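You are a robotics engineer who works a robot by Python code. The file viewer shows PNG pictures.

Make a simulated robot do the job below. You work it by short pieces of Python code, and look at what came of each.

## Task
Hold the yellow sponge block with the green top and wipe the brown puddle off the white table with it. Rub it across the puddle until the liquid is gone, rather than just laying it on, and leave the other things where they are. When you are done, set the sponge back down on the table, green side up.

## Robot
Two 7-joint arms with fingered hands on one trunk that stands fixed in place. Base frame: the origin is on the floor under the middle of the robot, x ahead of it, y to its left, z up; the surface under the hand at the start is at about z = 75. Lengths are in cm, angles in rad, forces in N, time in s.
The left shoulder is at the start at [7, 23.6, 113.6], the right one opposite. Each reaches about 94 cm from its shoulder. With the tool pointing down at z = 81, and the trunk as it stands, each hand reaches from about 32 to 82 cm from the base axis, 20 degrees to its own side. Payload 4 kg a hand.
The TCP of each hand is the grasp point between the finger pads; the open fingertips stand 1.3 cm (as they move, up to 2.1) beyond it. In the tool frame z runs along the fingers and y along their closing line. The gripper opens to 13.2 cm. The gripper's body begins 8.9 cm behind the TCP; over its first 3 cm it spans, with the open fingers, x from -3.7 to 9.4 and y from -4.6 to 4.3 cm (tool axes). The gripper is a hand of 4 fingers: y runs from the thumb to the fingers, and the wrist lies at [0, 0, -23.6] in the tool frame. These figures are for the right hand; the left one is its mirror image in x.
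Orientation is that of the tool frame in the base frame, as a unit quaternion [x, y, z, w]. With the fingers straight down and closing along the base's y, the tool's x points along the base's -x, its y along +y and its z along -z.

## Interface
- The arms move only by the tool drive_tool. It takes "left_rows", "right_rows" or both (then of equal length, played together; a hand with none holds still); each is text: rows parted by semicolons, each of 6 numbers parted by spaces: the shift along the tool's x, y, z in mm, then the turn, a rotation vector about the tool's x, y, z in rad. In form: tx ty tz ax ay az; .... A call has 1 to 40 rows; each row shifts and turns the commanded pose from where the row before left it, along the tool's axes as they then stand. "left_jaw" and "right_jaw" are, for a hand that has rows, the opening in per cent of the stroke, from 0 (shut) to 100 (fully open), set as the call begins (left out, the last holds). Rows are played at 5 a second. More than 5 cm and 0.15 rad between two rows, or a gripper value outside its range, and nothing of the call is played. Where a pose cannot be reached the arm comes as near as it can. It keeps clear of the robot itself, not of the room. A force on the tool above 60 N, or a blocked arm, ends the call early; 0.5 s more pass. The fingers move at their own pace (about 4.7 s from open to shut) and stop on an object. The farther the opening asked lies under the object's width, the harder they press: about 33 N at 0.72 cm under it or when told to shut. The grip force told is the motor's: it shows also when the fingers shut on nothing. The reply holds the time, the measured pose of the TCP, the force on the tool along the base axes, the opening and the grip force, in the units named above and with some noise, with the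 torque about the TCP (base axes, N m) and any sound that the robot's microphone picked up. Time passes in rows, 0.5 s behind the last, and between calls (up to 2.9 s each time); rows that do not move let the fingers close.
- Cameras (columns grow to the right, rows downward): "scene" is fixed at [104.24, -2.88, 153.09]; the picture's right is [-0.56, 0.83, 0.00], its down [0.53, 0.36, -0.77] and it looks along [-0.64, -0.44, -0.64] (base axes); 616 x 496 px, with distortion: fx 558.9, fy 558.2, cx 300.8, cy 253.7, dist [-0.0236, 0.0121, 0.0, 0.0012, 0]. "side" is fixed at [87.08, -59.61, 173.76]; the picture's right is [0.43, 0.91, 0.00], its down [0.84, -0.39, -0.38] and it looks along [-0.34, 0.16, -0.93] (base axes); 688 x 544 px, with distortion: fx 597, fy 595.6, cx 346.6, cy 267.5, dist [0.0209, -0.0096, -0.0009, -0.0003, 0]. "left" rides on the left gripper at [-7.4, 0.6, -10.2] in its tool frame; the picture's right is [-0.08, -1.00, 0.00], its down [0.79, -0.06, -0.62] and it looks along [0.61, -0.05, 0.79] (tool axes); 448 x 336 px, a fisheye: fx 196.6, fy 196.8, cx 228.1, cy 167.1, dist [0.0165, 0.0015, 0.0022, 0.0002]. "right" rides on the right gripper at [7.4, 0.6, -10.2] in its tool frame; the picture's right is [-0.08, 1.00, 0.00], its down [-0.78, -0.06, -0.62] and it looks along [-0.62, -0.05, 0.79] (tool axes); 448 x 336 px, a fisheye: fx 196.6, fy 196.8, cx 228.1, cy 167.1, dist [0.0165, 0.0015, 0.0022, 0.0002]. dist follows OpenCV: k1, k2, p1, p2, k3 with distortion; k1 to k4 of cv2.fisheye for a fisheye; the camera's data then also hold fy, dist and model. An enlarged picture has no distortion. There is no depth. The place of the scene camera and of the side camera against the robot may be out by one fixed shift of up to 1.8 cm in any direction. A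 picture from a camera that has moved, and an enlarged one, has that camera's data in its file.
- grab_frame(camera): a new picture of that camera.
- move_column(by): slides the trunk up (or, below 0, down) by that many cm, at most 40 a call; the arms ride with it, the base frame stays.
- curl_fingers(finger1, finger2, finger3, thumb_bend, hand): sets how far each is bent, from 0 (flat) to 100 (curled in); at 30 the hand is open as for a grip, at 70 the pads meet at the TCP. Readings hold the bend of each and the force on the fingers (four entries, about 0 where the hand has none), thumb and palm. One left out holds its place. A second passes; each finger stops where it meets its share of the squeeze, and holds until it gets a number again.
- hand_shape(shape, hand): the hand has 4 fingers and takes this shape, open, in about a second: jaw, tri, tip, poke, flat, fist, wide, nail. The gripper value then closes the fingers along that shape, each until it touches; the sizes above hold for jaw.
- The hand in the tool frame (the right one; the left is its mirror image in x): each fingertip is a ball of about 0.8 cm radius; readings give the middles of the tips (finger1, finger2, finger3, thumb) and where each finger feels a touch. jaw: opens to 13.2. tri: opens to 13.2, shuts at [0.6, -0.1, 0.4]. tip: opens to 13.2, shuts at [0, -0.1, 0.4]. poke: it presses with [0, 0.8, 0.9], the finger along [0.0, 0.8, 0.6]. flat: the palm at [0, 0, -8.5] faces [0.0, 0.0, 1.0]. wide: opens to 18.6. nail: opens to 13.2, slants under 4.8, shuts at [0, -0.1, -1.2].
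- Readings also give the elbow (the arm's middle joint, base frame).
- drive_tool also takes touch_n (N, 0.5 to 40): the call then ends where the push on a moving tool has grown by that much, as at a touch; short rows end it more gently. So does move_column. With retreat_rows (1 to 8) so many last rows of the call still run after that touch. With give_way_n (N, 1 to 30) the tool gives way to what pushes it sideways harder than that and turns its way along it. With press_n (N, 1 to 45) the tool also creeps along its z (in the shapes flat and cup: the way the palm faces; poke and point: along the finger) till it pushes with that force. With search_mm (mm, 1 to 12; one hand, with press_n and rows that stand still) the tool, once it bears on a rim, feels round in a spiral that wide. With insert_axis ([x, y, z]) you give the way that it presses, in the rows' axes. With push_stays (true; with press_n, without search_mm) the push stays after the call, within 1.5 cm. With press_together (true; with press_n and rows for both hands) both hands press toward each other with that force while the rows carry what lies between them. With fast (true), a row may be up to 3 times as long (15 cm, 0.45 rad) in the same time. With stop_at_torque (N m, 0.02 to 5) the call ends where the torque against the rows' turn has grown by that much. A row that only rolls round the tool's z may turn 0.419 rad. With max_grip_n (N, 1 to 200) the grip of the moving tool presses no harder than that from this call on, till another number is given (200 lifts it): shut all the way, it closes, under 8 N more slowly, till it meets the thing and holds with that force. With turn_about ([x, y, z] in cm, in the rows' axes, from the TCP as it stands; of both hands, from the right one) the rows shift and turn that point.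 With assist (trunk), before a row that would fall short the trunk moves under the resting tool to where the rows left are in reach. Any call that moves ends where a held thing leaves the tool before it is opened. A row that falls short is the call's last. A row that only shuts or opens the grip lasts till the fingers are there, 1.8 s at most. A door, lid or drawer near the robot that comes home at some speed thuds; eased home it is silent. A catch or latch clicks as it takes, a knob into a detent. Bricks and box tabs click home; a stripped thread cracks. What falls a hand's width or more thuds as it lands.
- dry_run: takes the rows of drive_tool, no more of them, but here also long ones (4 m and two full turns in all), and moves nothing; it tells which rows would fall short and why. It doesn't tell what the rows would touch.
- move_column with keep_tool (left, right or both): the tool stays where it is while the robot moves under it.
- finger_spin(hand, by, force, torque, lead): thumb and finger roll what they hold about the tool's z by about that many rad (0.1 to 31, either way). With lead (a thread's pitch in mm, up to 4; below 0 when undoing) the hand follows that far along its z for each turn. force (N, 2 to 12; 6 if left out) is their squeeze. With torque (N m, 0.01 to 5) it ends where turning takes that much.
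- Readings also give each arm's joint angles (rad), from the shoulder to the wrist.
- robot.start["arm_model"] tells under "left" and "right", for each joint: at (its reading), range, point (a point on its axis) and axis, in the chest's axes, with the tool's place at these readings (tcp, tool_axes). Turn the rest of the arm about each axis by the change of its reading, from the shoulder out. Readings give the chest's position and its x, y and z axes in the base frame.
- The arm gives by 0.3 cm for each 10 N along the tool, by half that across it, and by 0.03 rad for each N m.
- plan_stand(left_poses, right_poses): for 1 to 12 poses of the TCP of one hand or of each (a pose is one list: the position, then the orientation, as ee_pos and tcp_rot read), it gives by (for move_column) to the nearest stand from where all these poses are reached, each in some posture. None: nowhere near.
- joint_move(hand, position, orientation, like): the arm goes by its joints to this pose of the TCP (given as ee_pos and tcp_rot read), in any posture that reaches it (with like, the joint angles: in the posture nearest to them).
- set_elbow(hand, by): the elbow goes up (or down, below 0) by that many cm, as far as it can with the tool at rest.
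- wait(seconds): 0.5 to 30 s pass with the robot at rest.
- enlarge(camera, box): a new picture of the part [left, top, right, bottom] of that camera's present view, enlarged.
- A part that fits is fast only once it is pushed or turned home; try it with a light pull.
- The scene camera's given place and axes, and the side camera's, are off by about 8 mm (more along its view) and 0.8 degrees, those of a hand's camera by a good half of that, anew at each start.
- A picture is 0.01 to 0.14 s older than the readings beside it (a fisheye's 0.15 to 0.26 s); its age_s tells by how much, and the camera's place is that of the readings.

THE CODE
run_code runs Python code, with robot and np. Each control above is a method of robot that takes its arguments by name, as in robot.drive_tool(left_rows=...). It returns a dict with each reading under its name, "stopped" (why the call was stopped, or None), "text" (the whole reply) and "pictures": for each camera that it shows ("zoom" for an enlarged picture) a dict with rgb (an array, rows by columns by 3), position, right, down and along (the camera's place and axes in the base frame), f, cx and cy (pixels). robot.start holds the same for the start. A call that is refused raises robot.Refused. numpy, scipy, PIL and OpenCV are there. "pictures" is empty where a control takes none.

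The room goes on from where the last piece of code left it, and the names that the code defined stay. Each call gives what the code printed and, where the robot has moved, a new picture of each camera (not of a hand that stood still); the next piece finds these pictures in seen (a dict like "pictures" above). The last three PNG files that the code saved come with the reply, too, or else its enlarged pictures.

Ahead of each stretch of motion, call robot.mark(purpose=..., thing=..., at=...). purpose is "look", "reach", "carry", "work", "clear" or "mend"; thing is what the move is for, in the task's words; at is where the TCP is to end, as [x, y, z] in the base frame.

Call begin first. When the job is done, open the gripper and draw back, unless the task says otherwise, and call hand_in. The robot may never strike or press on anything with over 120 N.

Request:
begin()

```text
The code runs in /workdir/runs/start0.
time_s: 0.0
left_ee_pos: [57.43, -3.17, 105.37]
left_tcp_rot: [0.0, 1.0, 0.0, -0.002]
left_force: [-0.9, 0.2, -1.0]
left_ft_torque: [0.0, 0.03, 0.0]
left_gripper_width: 13.18
left_gripper_force: 0.1
left_shape: jaw
left_bend: [30.0, 30.0, 30.0, 30.0]
left_finger forces: [0.0, 0.0, 0.1, 0.0, 0.0, 0.0]
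left_fingertips: [[-2.29, 7.37, 0.53], [0.05, 7.4, 0.54], [2.31, 7.34, 0.51], [-0.01, -7.69, 0.46]]
left_joint angles: [2.421, -0.157, -2.332, 1.232, -0.981, 1.073, -1.758]
left_elbow: [30.78, 15.62, 137.62]
right_ee_pos: [35.4, -51.67, 95.08]
right_tcp_rot: [0.0, 1.0, 0.0, -0.001]
right_force: [0.2, 0.6, 0.3]
right_ft_torque: [-0.01, 0.0, -0.02]
right_gripper_width: 13.19
right_gripper_force: 0.1
right_shape: jaw
right_bend: [30.0, 30.0, 30.0, 30.0]
right_finger forces: [0.1, 0.1, 0.1, 0.0, 0.0, 0.0]
right_fingertips: [[2.29, 7.36, 0.47], [-0.02, 7.45, 0.5], [-2.26, 7.4, 0.43], [-0.03, -7.46, 0.46]]
right_joint angles: [0.229, 2.039, -0.197, 2.037, -1.403, 0.426, 0.401]
right_elbow: [6.8, -54.85, 128.84]
trunk travel left (down, up): [-61.5, 32.5]
chest position: [0.25, -0.28, 113.5]
chest axes: [[1.0, 0.0, -0.0028], [0.0, 1.0, 0.0022], [0.0028, -0.0022, 1.0]]
at 0 s; pictures: scene, right, left, side
```

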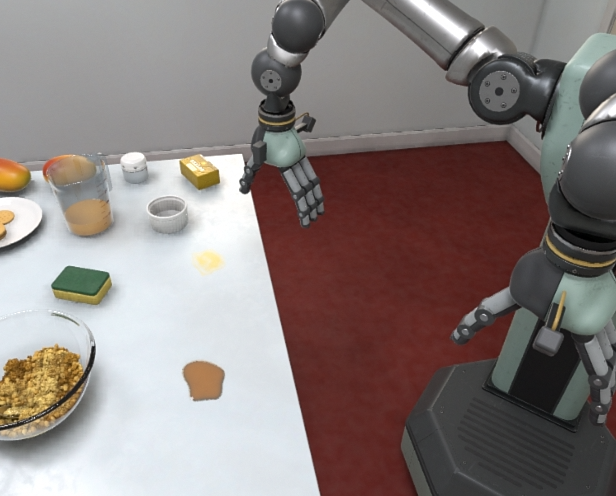

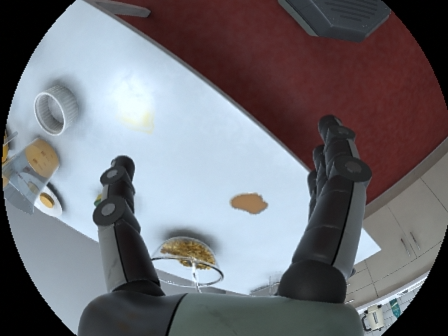

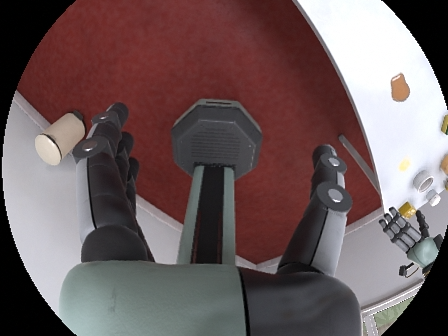

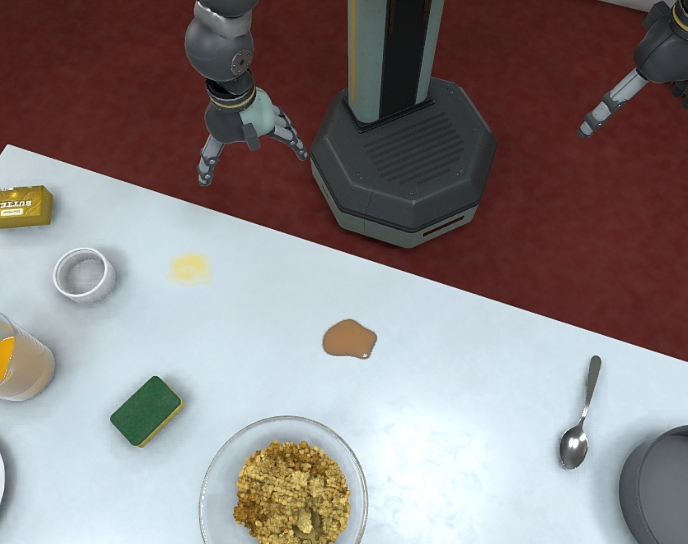

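```python
import numpy as np, cv2
from PIL import Image
P=robot.start['pictures']
for k,v in P.items():
    print(k,{a:(b if a!='rgb' else b.shape) for a,b in v.items()})
print(robot.start['arm_model'])
z1=robot.enlarge(camera='side',box=[90,355,210,465])
z2=robot.enlarge(camera='scene',box=[30,245,130,325])
z3=robot.enlarge(camera='side',box=[295,290,405,390])
for i,z in enumerate([z1,z2,z3]):
    v=z['pictures']['zoom']
    print({a:(b if a!='rgb' else b.shape) for a,b in v.items()})
    Image.fromarray(v['rgb']).save(f'z{i}.png')
```

```text
scene {'position': array([104.24,  -2.88, 153.09]), 'right': array([-0.5649,  0.8252,  0.    ]), 'down': array([ 0.5253,  0.3596, -0.7712]), 'along': array([-0.6364, -0.4356, -0.6366]), 'f': 558.9, 'cx': 300.8, 'cy': 253.7, 'fy': 558.2, 'dist': array([-0.0236,  0.0121,  0.    ,  0.0012,  0.    ]), 'model': 'radial', 'age_s': 0.029, 'rgb': (496, 616, 3)}
right {'position': array([ 28.14, -51.18, 105.22]), 'right': array([0.0774, 0.997 , 0.0013]), 'down': array([ 0.7856, -0.0618,  0.6155]), 'along': array([ 0.6138, -0.0467, -0.7881]), 'f': 196.6, 'cx': 228.1, 'cy': 167.1, 'fy': 196.8, 'dist': array([0.0165, 0.0015, 0.0022, 0.0002]), 'model': 'fisheye', 'age_s': 0.236, 'rgb': (336, 448, 3)}
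left {'position': array([ 64.82,  -2.6 , 115.66]), 'right': array([ 0.0764, -0.997 , -0.0016]), 'down': array([-0.7835, -0.061 ,  0.6185]), 'along': array([-0.6168, -0.046 , -0.7859]), 'f': 196.6, 'cx': 228.1, 'cy': 167.1, 'fy': 196.8, 'dist': array([0.0165, 0.0015, 0.0022, 0.0002]), 'model': 'fisheye', 'age_s': 0.206, 'rgb': (336, 448, 3)}
side {'position': array([ 87.08, -59.61, 173.76]), 'right': array([0.4252, 0.9051, 0.    ]), 'down': array([ 0.8382, -0.3938, -0.3774]), 'along': array([-0.3416,  0.1605, -0.926 ]), 'f': 597.0, 'cx': 346.6, 'cy': 267.5, 'fy': 595.6, 'dist': array([ 0.0209, -0.0096, -0.0009, -0.0003,  0.    ]), 'model': 'radial', 'age_s': 0.033, 'rgb': (544, 688, 3)}
{'left': {'at': [2.4206, -0.1576, -2.33211, 1.23273, -0.9814, 1.07268, -1.7579], 'range': [[-1.15192, 2.96706], [-0.40143, 2.56563], [-2.56563, 2.56563], [0.03491, 2.51327], [-1.46608, 1.46608], [-2.00713, 2.00713], [-3.00197, 3.00197]], 'point': [[6.69, 16.47, 0.01], [6.69, 23.8, -0.01], [13.46, 22.18, 7.75], [30.66, 16.16, 24.15], [49.91, -3.93, 19.61], [56.7, -2.66, 15.89], [56.73, -2.68, 10.39]], 'axis': [[0.0, -1.0, 0.0022], [-0.753, 0.0014, 0.658], [-0.6499, 0.1552, -0.744], [0.6163, 0.6804, -0.3964], [-0.4656, -0.0911, -0.8803], [-0.1854, 0.9827, -0.0036], [-0.0043, 0.0029, 1.0]], 'slides': [False, False, False, False, False, False, False], 'tcp': [56.8, -2.73, -7.75], 'tool_axes': [[-1.0, 0.0006, -0.0043], [0.0006, 1.0, -0.0029], [0.0043, -0.0029, -1.0]]}, 'right': {'at': [0.22794, 2.0382, -0.19722, 2.03628, -1.40255, 0.42638, 0.4016], 'range': [[-1.15192, 2.96706], [-0.40143, 2.56563], [-2.56563, 2.56563], [0.03491, 2.51327], [-1.46608, 1.46608], [-2.00713, 2.00713], [-3.00197, 3.00197]], 'point': [[6.69, -15.98, 0.08], [6.69, -23.3, 0.1], [5.61, -32.6, 4.69], [6.23, -54.56, 15.57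], [33.54, -48.18, 12.69], [34.84, -51.19, 5.56], [34.86, -51.21, 0.06]], 'axis': [[0.0, -1.0, 0.0022], [-0.9735, -0.0005, -0.2286], [-0.103, -0.8918, 0.4405], [-0.0093, 0.4437, 0.8961], [0.3544, -0.8365, 0.4179], [0.9203, 0.3912, 0.0027], [0.0043, -0.0033, -1.0]], 'slides': [False, False, False, False, False, False, False], 'tcp': [34.94, -51.27, -18.07], 'tool_axes': [[-1.0, -0.0003, -0.0043], [-0.0003, 1.0, -0.0033], [0.0043, -0.0033, -1.0]]}}
{'position': array([ 87.08, -59.61, 173.76]), 'right': array([0.4252, 0.9051, 0.    ]), 'down': array([ 0.8382, -0.3938, -0.3774]), 'along': array([-0.3416,  0.1605, -0.926 ]), 'f': 2937.9, 'cx': 1308.0, 'cy': -430.8, 'age_s': 0.033, 'rgb': (541, 688, 3)}
{'position': array([104.24,  -2.88, 153.09]), 'right': array([-0.5649,  0.8252,  0.    ]), 'down': array([ 0.5253,  0.3596, -0.7712]), 'along': array([-0.6364, -0.4356, -0.6366]), 'f': 3396.0, 'cx': 1656.8, 'cy': 58.5, 'age_s': 0.029, 'rgb': (500, 616, 3)}
{'position': array([ 87.08, -59.61, 173.76]), 'right': array([0.4252, 0.9051, 0.    ]), 'down': array([ 0.8382, -0.3938, -0.3774]), 'along': array([-0.3416,  0.1605, -0.926 ]), 'f': 3224.5, 'cx': 325.5, 'cy': -121.7, 'age_s': 0.033, 'rgb': (541, 688, 3)}
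at 0 s; pictures: z0.png, z1.png, z2.png
```

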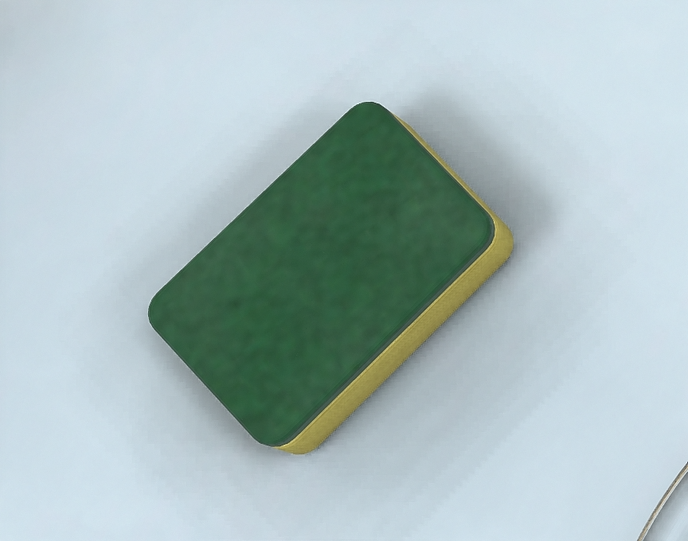

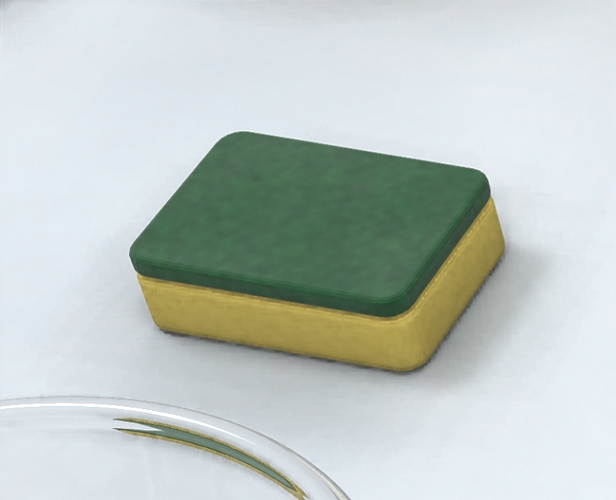

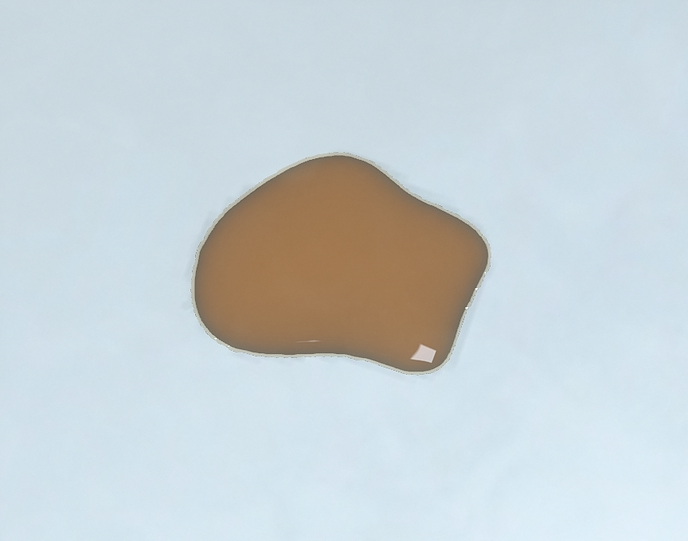

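```python
from scipy.spatial.transform import Rotation as Rot
def ray(c,u,v):
    f=c['f'];fy=c.get('fy',f)
    K=np.array([[f,0,c['cx']],[0,fy,c['cy']],[0,0,1]],float)
    p=np.array([[[u,v]]],float)
    if c.get('model')=='fisheye':
        n=cv2.fisheye.undistortPoints(p,K,np.array(c['dist'],float))[0,0]
    elif c.get('model')=='radial':
        n=cv2.undistortPoints(p,K,np.array(c['dist'],float))[0,0]
    else: n=[(u-c['cx'])/f,(v-c['cy'])/fy]
    d=n[0]*np.array(c['right'])+n[1]*np.array(c['down'])+np.array(c['along'])
    return np.array(c['position'],float),d/np.linalg.norm(d)
def onz(c,u,v,z):
    o,d=ray(c,u,v); return o+d*(z-o[2])/d[2]
def tri(*rs):
    A=np.zeros((3,3));b=np.zeros(3)
    for o,d in rs:
        M=np.eye(3)-np.outer(d,d);A+=M;b+=M@o
    p=np.linalg.solve(A,b)
    return p,[round(float(np.linalg.norm(np.cross(p-o,d))),2) for o,d in rs]
def proj(c,p):
    q=np.array(p,float)-c['position']
    X=np.array([q@c['right'],q@c['down'],q@c['along']])
    f=c['f'];fy=c.get('fy',f)
    K=np.array([[f,0,c['cx']],[0,fy,c['cy']],[0,0,1]],float)
    if c.get('model')=='fisheye':
        return cv2.fisheye.projectPoints(X.reshape(1,1,3),np.zeros(3),np.zeros(3),K,np.array(c['dist'],float))[0].ravel()
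    return cv2.projectPoints(X.reshape(1,1,3),np.zeros(3),np.zeros(3),K,np.array(c.get('dist',np.zeros(5)),float))[0].ravel()
np.set_printoptions(precision=2,suppress=True)
Z1,Z2,Z3=[z['pictures']['zoom'] for z in (z1,z2,z3)]
# virtual sharp corners of top
s=[(369,89),(505,229),(272,460),(138,312)]
c=[(499,168),(403,304),(119,258),(229,127)]
for a,b in zip(s,c):
    print(tri(ray(Z1,*a),ray(Z2,*b)), onz(Z1,*a,78),onz(Z2,*b,78))
print('puddle')
for a in [(340,153),(197,270),(220,342),(430,374),(489,255),(340,270)]:
    print(onz(Z3,*a,75))
print(tri(ray(P['side'],349,339),ray(P['scene'],204,380),ray(P['right'],249,203)))
print(onz(P['side'],349,339,75),onz(P['scene'],204,380,75),onz(P['right'],249,203,75),onz(P['left'],400,88,75))
print('corner',tri(ray(P['side'],8,144),ray(P['scene'],242,154)))
print('edge',onz(P['side'],8,144,75),onz(P['side'],350,254,75),onz(P['side'],687,362,75))
print('bowl',onz(P['side'],284,416,84),onz(P['side'],200,505,84),onz(P['side'],368,500,84))
a=robot.enlarge(camera='side',box=[170,80,330,200])['pictures']['zoom']
b=robot.enlarge(camera='scene',box=[210,110,350,240])['pictures']['zoom']
R=Rot.from_quat(robot.start['right_tcp_rot']).as_matrix()
for n,cam in (('a',a),('b',b)):
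    im=cam['rgb'].copy()
    for t in robot.start['right_fingertips']:
        p=np.array(robot.start['right_ee_pos'])+R@np.array(t)
        uv=proj(cam,p);print(n,p,uv)
        cv2.circle(im,(int(uv[0]),int(uv[1])),4,(255,0,0),1)
    Image.fromarray(im).save(n+'.png')
cc=robot.enlarge(camera='scene',box=[150,335,260,425])['pictures']['zoom']
Image.fromarray(cc['rgb']).save('c.png')
```

```text
(array([ 57.7 , -78.12,  82.47]), [0.9, 0.9]) [ 55.33 -78.75  78.  ] [ 55.78 -82.95  78.  ]
(array([ 63.55, -75.7 ,  82.4 ]), [0.85, 0.85]) [ 61.54 -76.22  78.  ] [ 61.96 -80.35  78.  ]
(array([ 67.17, -84.22,  82.6 ]), [0.91, 0.91]) [ 65.23 -85.2   78.  ] [ 65.73 -89.67  78.  ]
(array([ 61.31, -86.58,  82.6 ]), [0.93, 0.93]) [ 59.05 -87.69  78.  ] [ 59.53 -92.15  78.  ]
puddle
[ 59.43 -46.11  75.  ]
[ 60.99 -51.83  75.  ]
[ 63.41 -52.13  75.  ]
[ 67.11 -46.63  75.  ]
[ 64.47 -43.28  75.  ]
[ 62.91 -47.75  75.  ]
(array([ 63.32, -49.03,  75.34]), [1.32, 1.64, 0.77])
[ 62.75 -47.73  75.  ] [ 63.9  -50.74  75.  ] [ 62.55 -48.97  75.  ] [ 62.43 -47.52  75.  ]
corner (array([  4.33, -89.54,  79.59]), [0.71, 0.71])
edge [ -0.62 -90.83  75.  ] [ 48.52 -40.82  75.  ] [90.3   1.67 75.  ]
bowl [ 71.48 -62.46  84.  ] [ 77.7  -77.75  84.  ] [ 87.1  -56.31  84.  ]
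a [ 33.11 -44.31  94.61] [510.53 235.43]
a [ 35.42 -44.22  94.58] [537.84 283.48]
a [ 37.66 -44.27  94.65] [561.05 330.67]
a [ 35.43 -59.13  94.62] [150.56 434.92]
b [ 33.11 -44.31  94.61] [515.98 400.31]
b [ 35.42 -44.22  94.58] [491.27 425.55]
b [ 37.66 -44.27  94.65] [464.1  447.99]
b [ 35.43 -59.13  94.62] [234.91 323.93]
at 0 s; pictures: a.png, b.png, c.png
```

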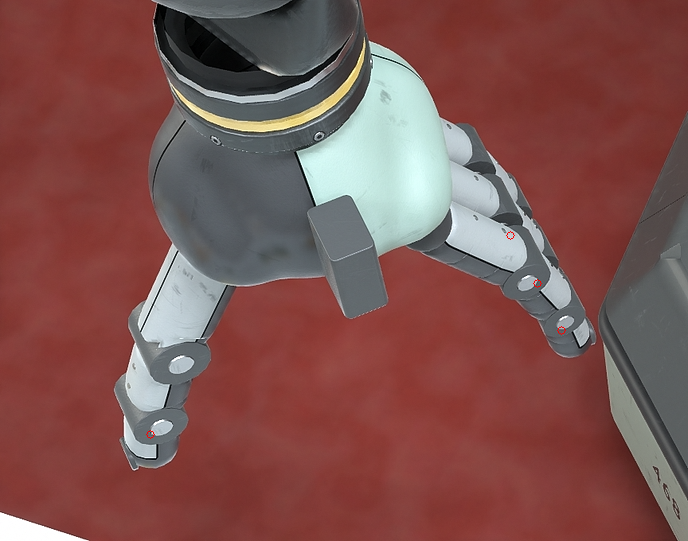

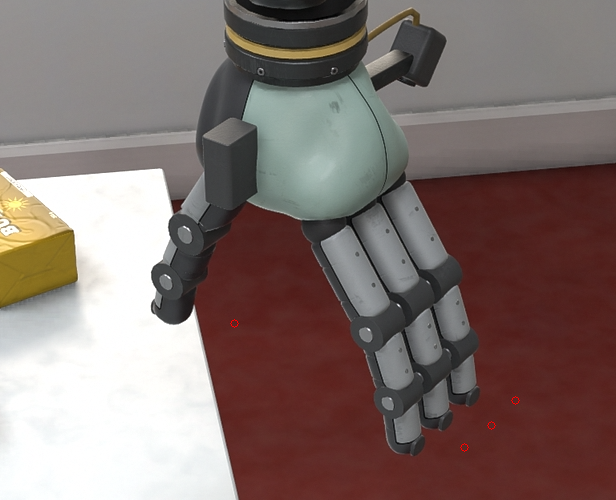

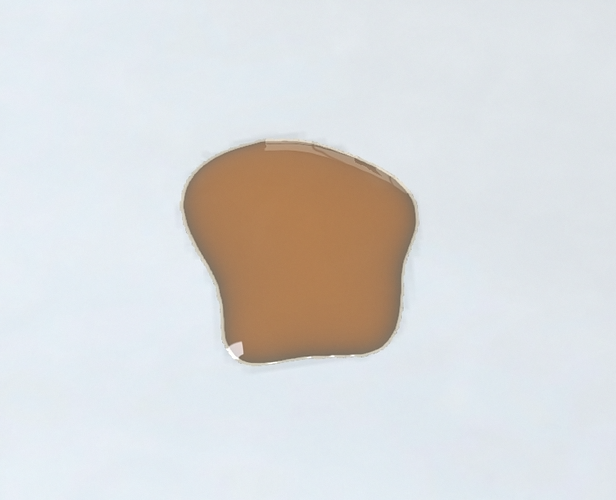

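```python
ZA,ZB,ZC=a,b,cc
ZD=robot.enlarge(camera='side',box=[560,50,688,150])['pictures']['zoom']
ZE=robot.enlarge(camera='scene',box=[430,290,616,440])['pictures']['zoom']
RL=Rot.from_quat(robot.start['left_tcp_rot']).as_matrix()
for n,cam in (('d',ZD),('e',ZE)):
    im=cam['rgb'].copy()
    for t in robot.start['left_fingertips']:
        p=np.array(robot.start['left_ee_pos'])+RL@np.array(t)
        uv=proj(cam,p);print(n,p,uv)
        cv2.circle(im,(int(uv[0]),int(uv[1])),4,(255,0,0),1)
    Image.fromarray(im).save(n+'.png')
Image.fromarray(P['right']['rgb']).resize((1344,1008),Image.LANCZOS).save('r.png')
```

```text
d [ 59.72   4.2  104.83] [637.84 319.47]
d [ 57.38   4.23 104.83] [583.58 251.86]
d [ 55.12   4.17 104.87] [530.09 187.94]
d [ 57.44 -10.86 104.91] [ 97.22 459.54]
e [ 59.72   4.2  104.83] [591.4  419.07]
e [ 57.38   4.23 104.83] [608.29 366.39]
e [ 55.12   4.17 104.87] [621.27 315.97]
e [ 57.44 -10.86 104.91] [145.32 160.76]
at 0 s; pictures: d.png, e.png, r.png
```

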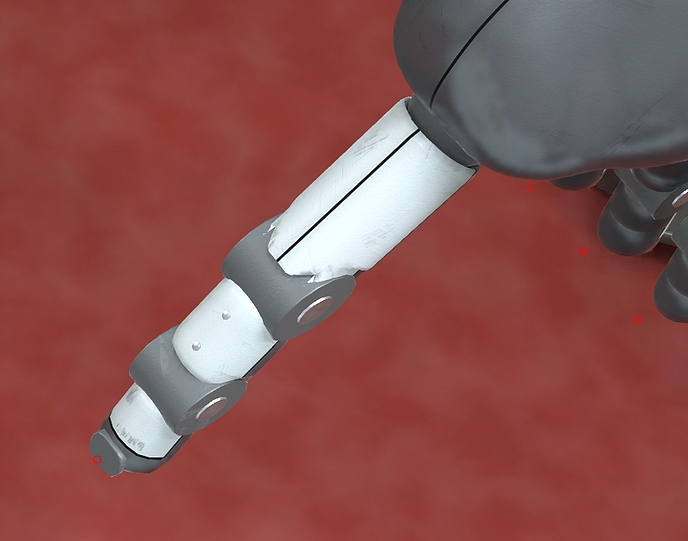

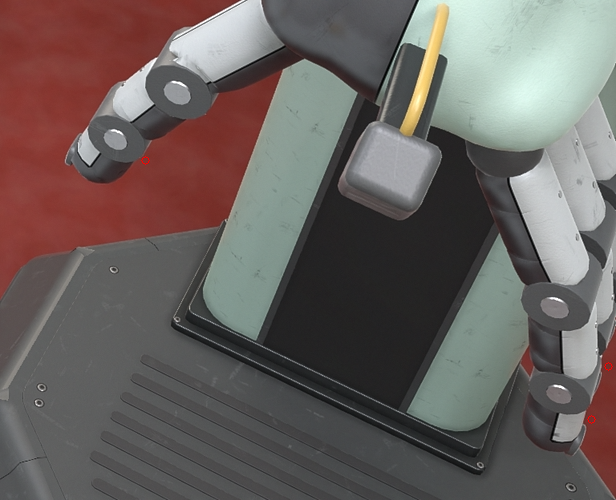

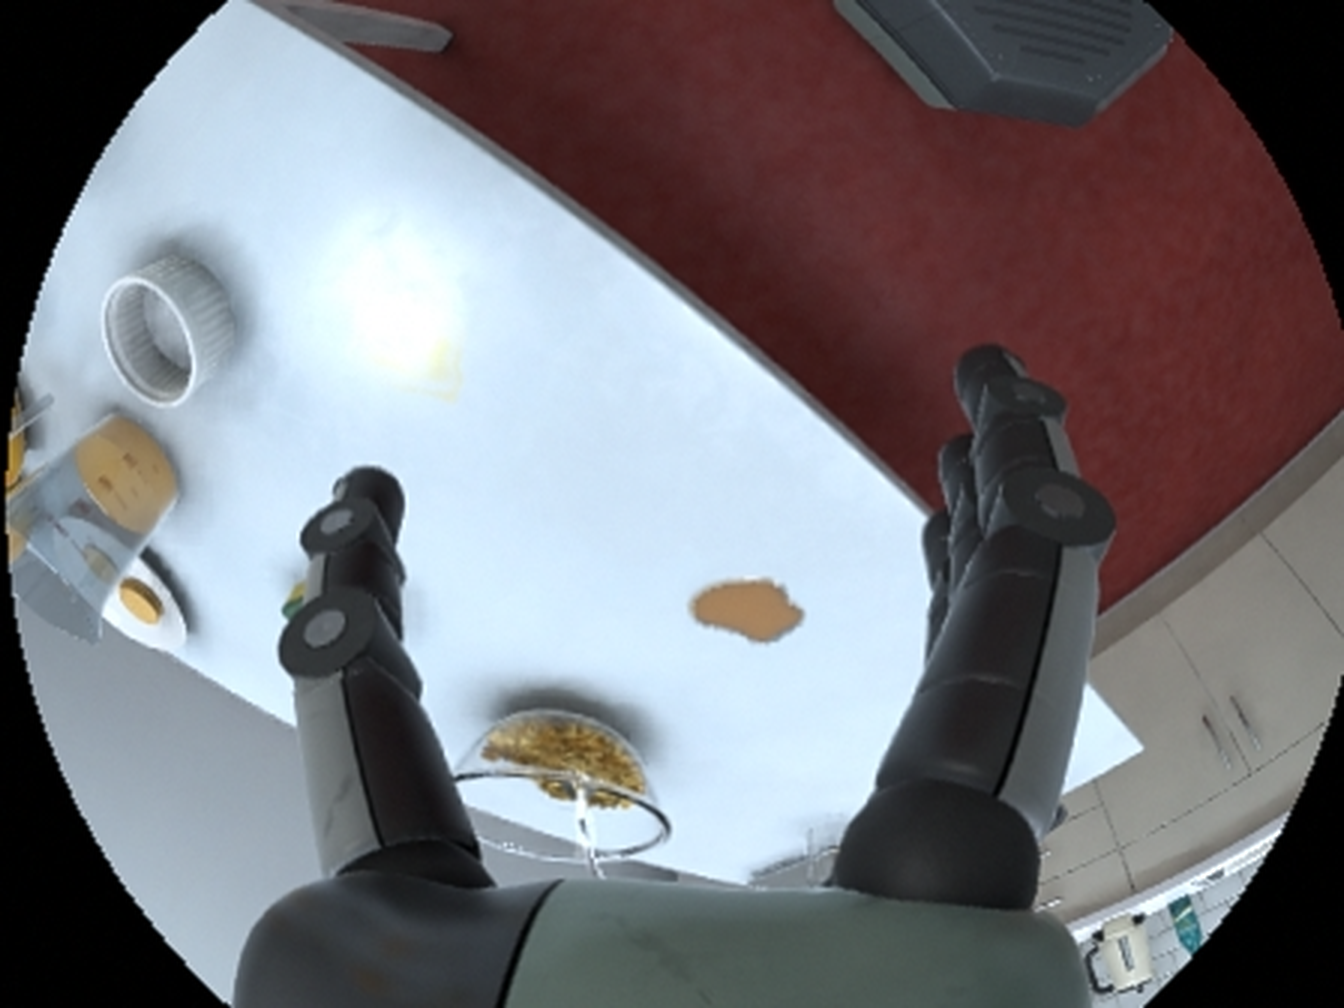

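```python
from scipy.optimize import least_squares
def brown(im):
    f=im.astype(float)
    return ((f[...,0]-f[...,2])>35)
def cen(im):
    m=brown(im).astype(np.uint8)
    cs,_=cv2.findContours(m,cv2.RETR_EXTERNAL,cv2.CHAIN_APPROX_NONE)
    k=max(cs,key=cv2.contourArea);M=cv2.moments(k)
    return (M['m10']/M['m00'],M['m01']/M['m00']),k[:,0,:]
pc_s,pk_s=cen(Z3['rgb']);pc_c,pk_c=cen(ZC['rgb'])
def adj(c,x):
    d=dict(c);r=Rot.from_rotvec(x[3:6])
    d['position']=np.array(c['position'])+x[:3]
    for k in('right','down','along'): d[k]=r.apply(np.array(c[k],float))
    return d
known_s=[(ZA,[35.43,-59.13,94.62],(152,448)),(ZA,[37.66,-44.27,94.65],(569,338)),(ZD,[57.44,-10.86,104.91],(137,443)),(ZD,[57.38,4.23,104.83],(627,227)),(ZD,[59.72,4.2,104.83],(682,294))]
known_c=[(ZB,[35.43,-59.13,94.62],(175,307)),(ZB,[37.66,-44.27,94.65],(404,438)),(ZB,[35.42,-44.22,94.58],(432,413)),(ZB,[33.11,-44.31,94.61],(461,389)),(ZE,[57.44,-10.86,104.91],(100,160)),(ZE,[59.72,4.2,104.83],(551,423))]
common=[(Z1,a_,Z2,b_) for a_,b_ in zip(s,c)]+[(Z3,pc_s,ZC,pc_c),(P['side'],(8,144),P['scene'],(242,154)),(P['side'],(189,268),P['scene'],(209,262))]
def perp(r,p):
    o,d=r;v=np.array(p)-o;return v-d*(v@d)
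def res(x):
    xs=x[:6].copy();xc=x[6:12].copy();sh=x[12:15]
    xs[:3]+=sh;xc[:3]+=sh
    r=[x[:3]/0.6,x[3:6]/0.009,x[6:9]/0.6,x[9:12]/0.009,sh/0.9,[(x[15]-75)/0.7]]
    for cam,p,uv in known_s: r.append(perp(ray(adj(cam,xs),*uv),p)/0.15)
    for cam,p,uv in known_c: r.append(perp(ray(adj(cam,xc),*uv),p)/0.15)
    for i,(c1,u1,c2,u2) in enumerate(common):
        r1=ray(adj(c1,xs),*u1);r2=ray(adj(c2,xc),*u2);p,_=tri(r1,r2)
        r.append(perp(r1,p)/0.12)
        if i>=4:r.append([(p[2]-x[15])/0.3])
    return np.concatenate(r)
sol=least_squares(res,np.r_[np.zeros(15),75]);x=sol.x
print(x[:3],x[3:6]*57.3,x[6:9],x[9:12]*57.3,x[12:],sol.cost)
XS=x[:6].copy();XC=x[6:12].copy();XS[:3]+=x[12:15];XC[:3]+=x[12:15]
S=lambda c_:adj(c_,XS);C=lambda c_:adj(c_,XC)
pts=[]
for c1,u1,c2,u2 in common:
    t=tri(ray(S(c1),*u1),ray(C(c2),*u2));print(t);pts.append(t[0])
sp=np.array(pts[:4]);print('centre',sp.mean(0))
for i in range(4):
    e=sp[(i+1)%4]-sp[i];print(np.linalg.norm(e),np.degrees(np.arctan2(e[1],e[0])))
zt=x[15]
pud=np.array([onz(S(Z3),*p,zt) for p in pk_s[::20]]);print(pud[:,:2].T)
print('edge',onz(S(P['side']),8,144,zt),onz(S(P['side']),350,254,zt),onz(S(P['side']),687,362,zt))
for h in (2.5,3,3.5):
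    print(h,[proj(C(Z2),p-[0,0,h]) for p in sp])
for z in (82,85,88):
    b1=np.array([onz(S(P['side']),*u,z) for u in [(284,416),(200,505),(368,500),(225,443),(343,440)]])
    b2=np.array([onz(C(P['scene']),*u,z) for u in [(40,309),(95,350),(0,430),(0,318),(70,398)]])
    for bb in(b1,b2):
        f=least_squares(lambda q:np.linalg.norm(bb[:,:2]-q[:2],axis=1)-q[2],[80,-70,12]);print('bowl',z,f.x)
print('jug base',onz(C(P['scene']),90,222,zt),onz(S(P['side']),20,368,zt))
print('ramekin',tri(ray(S(P['side']),80,272),ray(C(P['scene']),167,207)))
```

```text
[ 0.03  0.02 -0.12] [-0.38  0.04 -0.62] [-0.55  0.   -0.33] [ 0.66  0.25 -0.72] [-1.16  0.04 -1.   74.98] 7.989814758509609
(array([ 54.47, -78.66,  78.62]), [0.01, 0.01])
(array([ 60.55, -76.21,  78.65]), [0.06, 0.06])
(array([ 64.1 , -85.1 ,  78.65]), [0.03, 0.03])
(array([ 58.  , -87.53,  78.54]), [0.01, 0.01])
(array([ 62.09, -48.3 ,  75.12]), [0.07, 0.07])
(array([ -1.26, -90.18,  75.12]), [0.01, 0.01])
(array([ 37.96, -68.01,  74.7 ]), [0.09, 0.09])
centre [ 59.28 -81.88  78.62]
6.55807997930346 21.98581016496708
9.576353427406557 -68.2210468741553
6.571929114466425 -158.29612976973615
9.544361666192703 111.70061443540665
[[ 58.73  58.6   58.56  58.62  58.72  58.92  59.28  59.71  60.24  60.79
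   61.43  62.16  62.77  63.18  63.51  63.78  64.02  64.29  64.64  65.02
   65.49  65.87  65.86  65.46  65.65  65.91  65.47  65.    64.55  64.12
   63.63  62.93  62.26  61.67  61.14  60.5   59.81  59.21  58.81]
 [-46.89 -47.53 -48.21 -48.93 -49.68 -50.46 -51.22 -51.8  -52.18 -52.51
  -52.64 -52.53 -52.13 -51.65 -51.12 -50.56 -49.99 -49.44 -48.92 -48.42
  -47.97 -47.47 -47.19 -47.23 -46.7  -46.59 -46.06 -45.58 -45.05 -44.48
  -44.02 -43.99 -44.32 -44.72 -45.15 -45.5  -45.8  -46.21 -46.72]]
edge [ -1.4  -90.22  74.98] [ 48.   -41.22  74.98] [89.71  0.11 74.98]
2.5 [array([515.01, 225.07]), array([419.08, 362.92]), array([140.  , 316.21]), array([248.72, 183.84])]
3 [array([518.1 , 236.31]), array([422.6 , 374.27]), array([144.3 , 327.55]), array([252.52, 195.05])]
3.5 [array([521.17, 247.49]), array([426.1 , 385.56]), array([148.57, 338.82]), array([256.3 , 206.19])]
bowl 82 [ 80.92 -67.59  11.84]
bowl 82 [ 80.16 -70.52  12.04]
bowl 85 [ 81.09 -67.33  11.45]
bowl 85 [ 81.13 -67.61  11.52]
bowl 88 [ 81.25 -67.06  11.06]
bowl 88 [ 82.09 -64.7   11.01]
jug base [ 43.03 -99.68  74.98] [ 42.7  -99.13  74.98]
ramekin (array([ 32.97, -84.22,  79.52]), [0.0, 0.0])
at 0 s; pictures: none, as the robot has not moved
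```

```python
yaw=np.radians(21.8)
ey=np.array([np.cos(yaw),np.sin(yaw),0]); el=np.array([np.sin(yaw),-np.cos(yaw),0])  # el: long axis, away from robot
def ori(yawdeg,tilt):
    y=np.radians(yawdeg);t=np.radians(tilt)
    Y=np.array([np.cos(y),np.sin(y),0]);L=np.array([np.sin(y),-np.cos(y),0])
    Zz=L*np.sin(t)+np.array([0,0,-1])*np.cos(t)
    return Rot.from_matrix(np.c_[np.cross(Y,Zz),Y,Zz])
def rows_for(p0,r0,poses):
    out=[];p=np.array(p0,float);r=r0
    for p1,r1 in poses:
        d=r.inv().apply(np.array(p1)-p)*10;a=(r.inv()*r1).as_rotvec()
        out.append(' '.join([f'{v:.2f}' for v in d]+[f'{v:.5f}' for v in a]));p=np.array(p1,float);r=r1
    return '; '.join(out)
p0=np.array(robot.start['right_ee_pos']);r0=Rot.from_quat(robot.start['right_tcp_rot'])
G=np.array([59.3,-81.9,77.0])
for t in (0,14,18,20,22,25,28):
    r=ori(21.8,t);p=G-r.apply([0,0,1.3])
    print(t,p)
    print('  ',robot.plan_stand(right_poses=[list(map(float,p))+list(map(float,r.as_quat()))])['text'])
    print('  ',robot.dry_run(right_rows=rows_for(p0,r0,[(p-r.apply([0,0,9]),r),(p,r)]))['text'])
```

```text
0 [ 59.3 -81.9  78.3]
   by: None
   right hand would fall short: row 1, 2 (row 1: joint 1 at its end (1 is at the shoulder); short by 9.3 cm and 0.279 rad; no clear posture reaches the last pose from here; with assist the robot looks for a place from which the rows are in reach)
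right fingertips at the last pose, as now bent (base frame): [[65.3, -76.9, 77.9], [66.2, -79.1, 77.9], [67.0, -81.2, 77.9], [52.3, -84.6, 78.0]]
14 [ 59.18 -81.61  78.26]
   by: None
   right hand would fall short: row 1, 2 (row 1: joint 1 at its end (1 is at the shoulder); short by 2.5 cm and 0.087 rad; no clear posture reaches the last pose from here; it does with the tool turned by [-0.209, -0.471, 0.087] rad about the base axes; with assist the robot looks for a place from which the rows are in reach)
right fingertips at the last pose, as now bent (base frame): [[65.3, -76.8, 77.4], [66.1, -78.9, 77.9], [66.9, -81.0, 78.5], [52.2, -84.4, 78.0]]
18 [ 59.15 -81.53  78.24]
   by: None
   right hand would fall short: row 1, 2 (row 1: joint 1 at its end (1 is at the shoulder); short by 0.5 cm and 0.017 rad; no clear posture reaches the last pose from here; it does with the tool turned by [-0.209, -0.471, 0.122] rad about the base axes; with assist the robot looks for a place from which the rows are in reach)
right fingertips at the last pose, as now bent (base frame): [[65.3, -76.8, 77.2], [66.1, -78.8, 77.9], [66.9, -80.9, 78.6], [52.2, -84.3, 78.0]]
20 [ 59.13 -81.49  78.22]
   by: None
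   right hand would fall short: row 2 (row 2: joint 1 at its end (1 is at the shoulder); short by 8.3 cm and 0.0 rad; the last pose is in reach with the trunk moved by -5.0 cm; with assist the robot looks for a place from which the rows are in reach)
right fingertips at the last pose, as now bent (base frame): [[65.3, -76.8, 77.1], [66.1, -78.8, 77.9], [66.9, -80.8, 78.7], [52.2, -84.3, 77.9]]
22 [ 59.12 -81.45  78.21]
   by: None
   right hand would fall short: row 2 (row 2: joint 1 at its end (1 is at the shoulder); short by 7.2 cm and 0.0 rad; another posture of the arm reaches the last pose; with assist the robot looks for a place from which the rows are in reach)
right fingertips at the last pose, as now bent (base frame): [[65.3, -76.8, 77.0], [66.0, -78.8, 77.9], [66.8, -80.8, 78.7], [52.2, -84.3, 77.9]]
25 [ 59.1  -81.39  78.18]
   by: None
   right hand would fall short: row 2 (row 2: joint 1 at its end (1 is at the shoulder); short by 6.0 cm and 0.0 rad; another posture of the arm reaches the last pose; with assist the robot looks for a place from which the rows are in reach)
right fingertips at the last pose, as now bent (base frame): [[65.3, -76.8, 76.9], [66.0, -78.7, 77.9], [66.8, -80.7, 78.8], [52.2, -84.2, 77.9]]
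28 [ 59.07 -81.33  78.15]
   by: None
   right hand would fall short: row 2 (row 2: joint 1 at its end (1 is at the shoulder); short by 5.0 cm and 0.0 rad; another posture of the arm reaches the last pose; with assist the robot looks for a place from which the rows are in reach)
right fingertips at the last pose, as now bent (base frame): [[65.3, -76.8, 76.8], [66.0, -78.7, 77.8], [66.8, -80.6, 78.9], [52.2, -84.2, 77.9]]
at 0 s; pictures: scene, side
```

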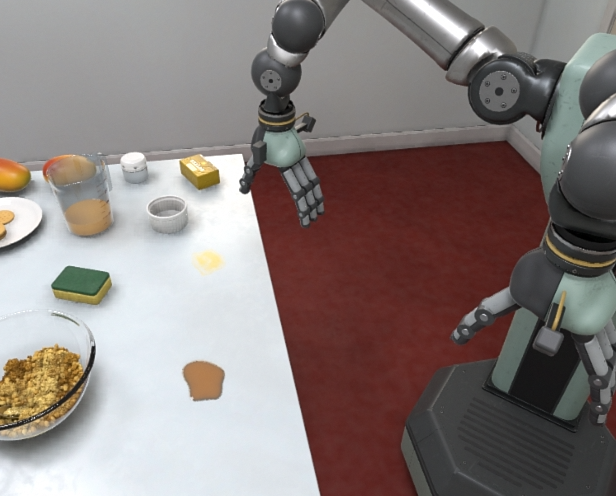

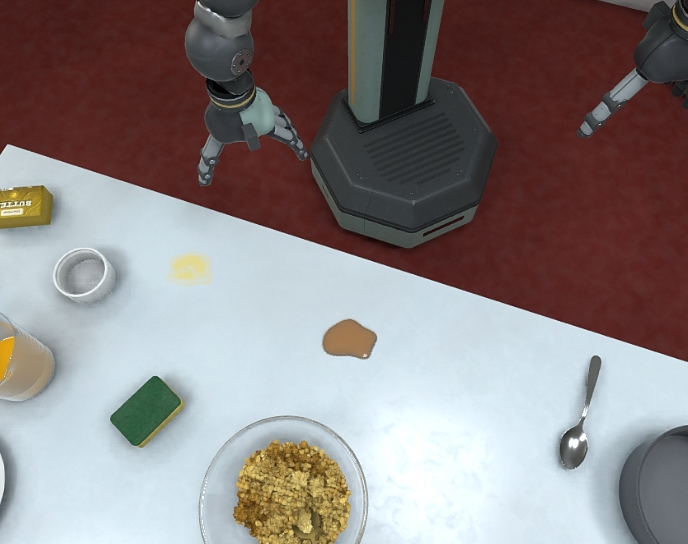

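```python
AM=robot.start['arm_model']['right']
q0=np.array(AM['at']);rng=np.array(AM['range']);PT=np.array(AM['point']);AX=np.array(AM['axis']);AX/=np.linalg.norm(AX,axis=1)[:,None]
CH=np.array(robot.start['chest position']);CA=np.array(robot.start['chest axes'])
def fk(q,dz=0):
    Rm=np.eye(3);t=np.zeros(3);ps=[]
    for i in range(7):
        ps.append(Rm@PT[i]+t)
        Ri=Rot.from_rotvec(AX[i]*(q[i]-q0[i])).as_matrix()
        t=t+Rm@(PT[i]-Ri@PT[i]);Rm=Rm@Ri
    p=Rm@np.array(AM['tcp'])+t
    W=lambda v:CH+[0,0,dz]+CA.T@v
    return W(p),Rot.from_matrix(CA.T@Rm@np.array(AM['tool_axes']).T),np.array([W(v) for v in ps])
print(fk(q0)[0],fk(q0)[1].as_quat())
def ik(p,r,qs,dz=0,w=0.02):
    def f(q):
        a,b,_=fk(q,dz);return np.r_[a-p,30*(b*r.inv()).as_rotvec(),w*(q-qs)]
    s_=least_squares(f,np.clip(qs,rng[:,0]+.021,rng[:,1]-.021),bounds=(rng[:,0]+.02,rng[:,1]-.02),max_nfev=80)
    return s_.x,np.linalg.norm(s_.fun[:6])
rs=np.random.RandomState(0)
for t,dz in ((20,0),(22,0),(25,0),(18,-12),(20,-12),(22,-12)):
    r=ori(21.8,t);p=G-r.apply([0,0,1.3])
    print(t,dz)
    for k in range(7):
        q,e=ik(p,r,q0 if k==0 else rs.uniform(rng[:,0],rng[:,1]),dz)
        if e<0.3 or k==0: print('  ',q,round(e,2),'elbow',fk(q,dz)[2][3],'j5',fk(q,dz)[2][4])
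```

```text
[ 35.14 -51.51  95.22] [-0.  1. -0.  0.]
20 0
   [-1.13  2.32 -0.14  0.93 -0.29  0.51  1.7 ] 5.3 elbow [ 29.39 -49.31 120.64] j5 [ 47.99 -65.45 106.9 ]
22 0
   [-1.13  2.32 -0.13  0.94 -0.31  0.47  1.69] 4.94 elbow [ 29.43 -49.28 120.65] j5 [ 48.11 -65.07 106.62]
   [ 1.18  0.77  0.11  0.18  0.   -1.12 -1.11] 0.06 elbow [ 30.96 -47.99 106.91] j5 [ 50.21 -67.7  100.93]
   [ 1.18  0.77  0.11  0.18 -0.   -1.12 -1.11] 0.06 elbow [ 30.96 -48.   106.93] j5 [ 50.2  -67.71 100.94]
   [ 1.18  0.77  0.11  0.18  0.   -1.12 -1.11] 0.06 elbow [ 30.97 -47.99 106.92] j5 [ 50.22 -67.69 100.93]
25 0
   [-1.13  2.32 -0.11  0.96 -0.33  0.4   1.68] 4.45 elbow [ 29.46 -49.25 120.66] j5 [ 48.25 -64.48 106.17]
   [ 1.28  0.71  0.3   0.05  0.47 -0.94 -1.61] 0.0 elbow [ 32.44 -46.92 108.89] j5 [ 52.73 -64.89 101.13]
   [ 1.28  0.71  0.3   0.05  0.47 -0.94 -1.61] 0.0 elbow [ 32.44 -46.92 108.89] j5 [ 52.73 -64.89 101.13]
   [1.51 0.74 2.55 0.3  0.53 0.72 2.63] 0.15 elbow [ 31.19 -48.31 109.41] j5 [ 49.29 -69.2  103.86]
   [1.51 0.74 2.55 0.3  0.53 0.72 2.63] 0.15 elbow [ 31.19 -48.31 109.41] j5 [ 49.29 -69.2  103.86]
18 -12
   [-1.13  2.41 -0.36  0.66 -0.1   0.91  1.89] 1.95 elbow [ 31.01 -47.52 109.58] j5 [ 50.02 -67.39 103.38]
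   [ 1.42  0.81 -0.02  0.18  0.   -1.35 -1.16] 0.25 elbow [ 31.19 -48.65 101.1 ] j5 [ 50.72 -68.96 100.09]
   [ 1.42  0.81 -0.02  0.18  0.   -1.35 -1.16] 0.25 elbow [ 31.19 -48.65 101.11] j5 [ 50.72 -68.96 100.09]
20 -12
   [-1.13  2.42 -0.36  0.67 -0.12  0.87  1.88] 1.45 elbow [ 31.2  -47.29 109.67] j5 [ 50.29 -66.98 103.14]
   [ 1.42  0.85 -0.11  0.18 -0.36 -1.31 -0.82] 0.0 elbow [ 30.32 -49.46 101.22] j5 [ 49.12 -70.46 100.44]
   [ 1.3   0.84  0.03  0.34 -0.25 -1.4  -0.93] 0.0 elbow [ 30.15 -49.41  98.3 ] j5 [ 49.49 -69.89  99.58]
   [ 1.52  0.84 -0.19  0.05 -0.3  -1.25 -0.87] 0.0 elbow [ 30.81 -48.94 103.36] j5 [ 49.37 -70.01 100.81]
   [ 1.47  0.85 -0.16  0.12 -0.35 -1.28 -0.83] 0.0 elbow [ 30.53 -49.26 102.27] j5 [ 49.19 -70.34 100.66]
22 -12
   [-1.13  2.43 -0.36  0.69 -0.14  0.84  1.87] 0.97 elbow [ 31.38 -47.07 109.75] j5 [ 50.57 -66.55 102.87]
   [1.84 0.73 2.55 0.43 0.43 0.94 2.41] 0.0 elbow [ 31.42 -48.11 105.47] j5 [ 49.36 -69.69 102.82]
   [ 1.51  0.86 -0.3   0.09 -0.57 -1.19 -0.59] 0.0 elbow [ 30.35 -49.39 103.08] j5 [ 48.41 -70.97 101.3 ]
   [1.84 0.73 2.55 0.43 0.43 0.94 2.41] 0.0 elbow [ 31.42 -48.11 105.47] j5 [ 49.36 -69.69 102.82]
at 0 s; pictures: none, as the robot has not moved
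```

```python
G=np.array([59.3,-81.9,77.0])-0.4*el
for t in (19,21,23,25):
    for dz in (-16,-19,-22,-25):
        r=ori(21.8,t);p=G-r.apply([0,0,1.3])
        q,e=ik(p,r,np.array([-1.1,2.4,-.36,.69,-.14,.84,1.87]),dz)
        txt=robot.dry_run(right_rows=rows_for(p0,r0,[(p-[0,0,dz],r)]))['text'].split('\n')[0]
        print(t,dz,q,round(e,2),txt[:130])
```

```text
19 -16 [-1.13  2.43 -0.41  0.56 -0.03  1.02  1.95] 0.75 right hand would fall short: row 1 (row 1: joint 1 at its end (1 is at the shoulder); short by 0.7 cm and 0.017 rad; another postu
19 -19 [-1.13  2.42 -0.43  0.48  0.    1.11  1.97] 0.48 right hand would fall short: row 1 (row 1: joint 1 at its end (1 is at the shoulder); short by 0.4 cm and 0.017 rad; another postu
19 -22 [-1.13  2.42 -0.44  0.39  0.02  1.19  1.98] 0.42 right hand would fall short: row 1 (row 1: joint 1 at its end (1 is at the shoulder); short by 0.4 cm and 0.017 rad; another postu
19 -25 [-1.13  2.41 -0.44  0.3   0.02  1.27  1.98] 0.57 right hand would fall short: row 1 (row 1: joint 1 at its end (1 is at the shoulder); short by 0.7 cm and 0.017 rad; the last pose
21 -16 [-1.13  2.44 -0.42  0.58 -0.05  0.98  1.94] 0.22 every row is in reach
21 -19 [-1.13  2.44 -0.39  0.5  -0.12  1.07  1.87] 0.0 every row is in reach
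21 -22 [-1.11  2.44 -0.41  0.44 -0.11  1.14  1.87] 0.0 every row is in reach
21 -25 [-1.13  2.43 -0.42  0.33 -0.08  1.24  1.9 ] 0.0 every row is in reach
23 -16 [-1.1   2.45 -0.39  0.63 -0.15  0.92  1.86] 0.0 every row is in reach
23 -19 [-1.07  2.46 -0.42  0.61 -0.16  0.97  1.85] 0.0 every row is in reach
23 -22 [-1.04  2.47 -0.44  0.57 -0.15  1.04  1.85] 0.0 every row is in reach
23 -25 [-1.03  2.47 -0.46  0.5  -0.14  1.11  1.85] 0.0 every row is in reach
25 -16 [-1.06  2.47 -0.41  0.72 -0.17  0.84  1.86] 0.0 every row is in reach
25 -19 [-1.02  2.48 -0.43  0.7  -0.18  0.89  1.84] 0.0 every row is in reach
25 -22 [-0.99  2.49 -0.46  0.67 -0.18  0.95  1.84] 0.0 every row is in reach
25 -25 [-0.97  2.5  -0.48  0.61 -0.18  1.02  1.83] 0.0 every row is in reach
at 0 s; pictures: scene, side
```

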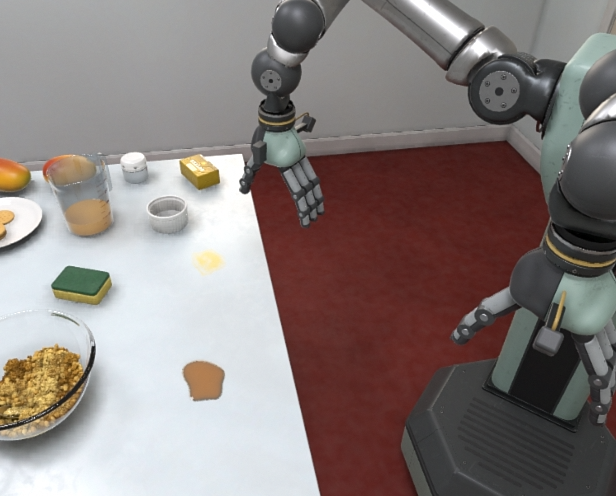

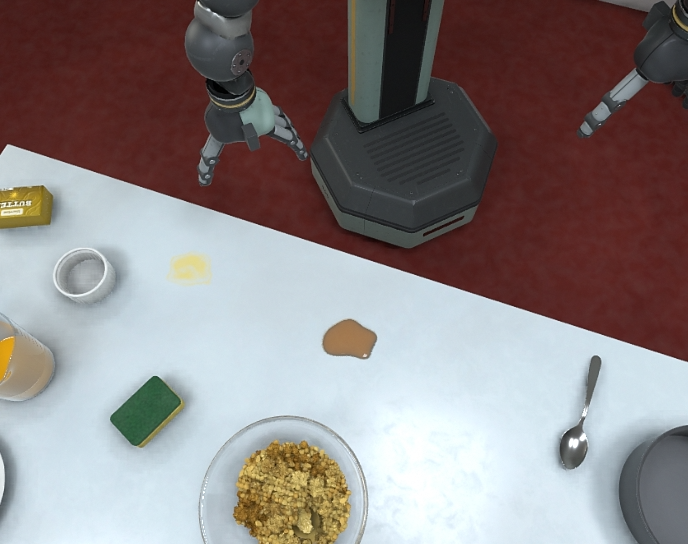

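```python
from scipy.spatial.transform import Slerp
def path(pa,ra,pb,rb,n,ease=True,arc=0):
    sl=Slerp([0,1],Rot.concatenate([ra,rb]));out=[]
    for i in range(1,n+1):
        u=i/n
        if ease:u=0.5*u+0.5*(1-np.cos(np.pi*u))/2
        out.append((np.array(pa)+(np.array(pb)-pa)*u+np.array([0,0,arc*np.sin(np.pi*u)]),sl(min(u,1))))
    return out
TILT=22
rg=ori(21.8,TILT);pg=G-rg.apply([0,0,1.3]);ph=pg-rg.apply([0,0,6.0])
up=np.array([0,0,19.])
print(pg,ph)
rw=ori(45,TILT);pw=np.array([62.1,-48.3,78.2])
poses=[(p0+up,r0)]+path(p0+up,r0,ph+up,rg,12)+[(pg+up,rg),(ph+up,rg),(pw+up,rw)]
for d in ([8,8],[-8,-8],[-4,-12],[12,4],[4,12],[-12,-4]): poses.append((pw+up+np.r_[d,0],rw))
print(robot.dry_run(right_rows=rows_for(p0,r0,poses))['text'])
```

```text
[ 58.97 -81.08  78.21] [ 58.14 -78.99  83.77]
right hand would fall short: row 20 (row 20: joint 1, 2 at its end (1 is at the shoulder); short by 2.4 cm and 0.0 rad; another posture of the arm reaches the last pose; with assist the robot looks for a place from which the rows are in reach)
right fingertips at the last pose, as now bent (base frame): [[53.9, -45.6, 96.0], [55.4, -47.1, 96.9], [56.9, -48.6, 97.7], [44.8, -57.6, 96.9]]
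at 0 s; pictures: scene, side
```

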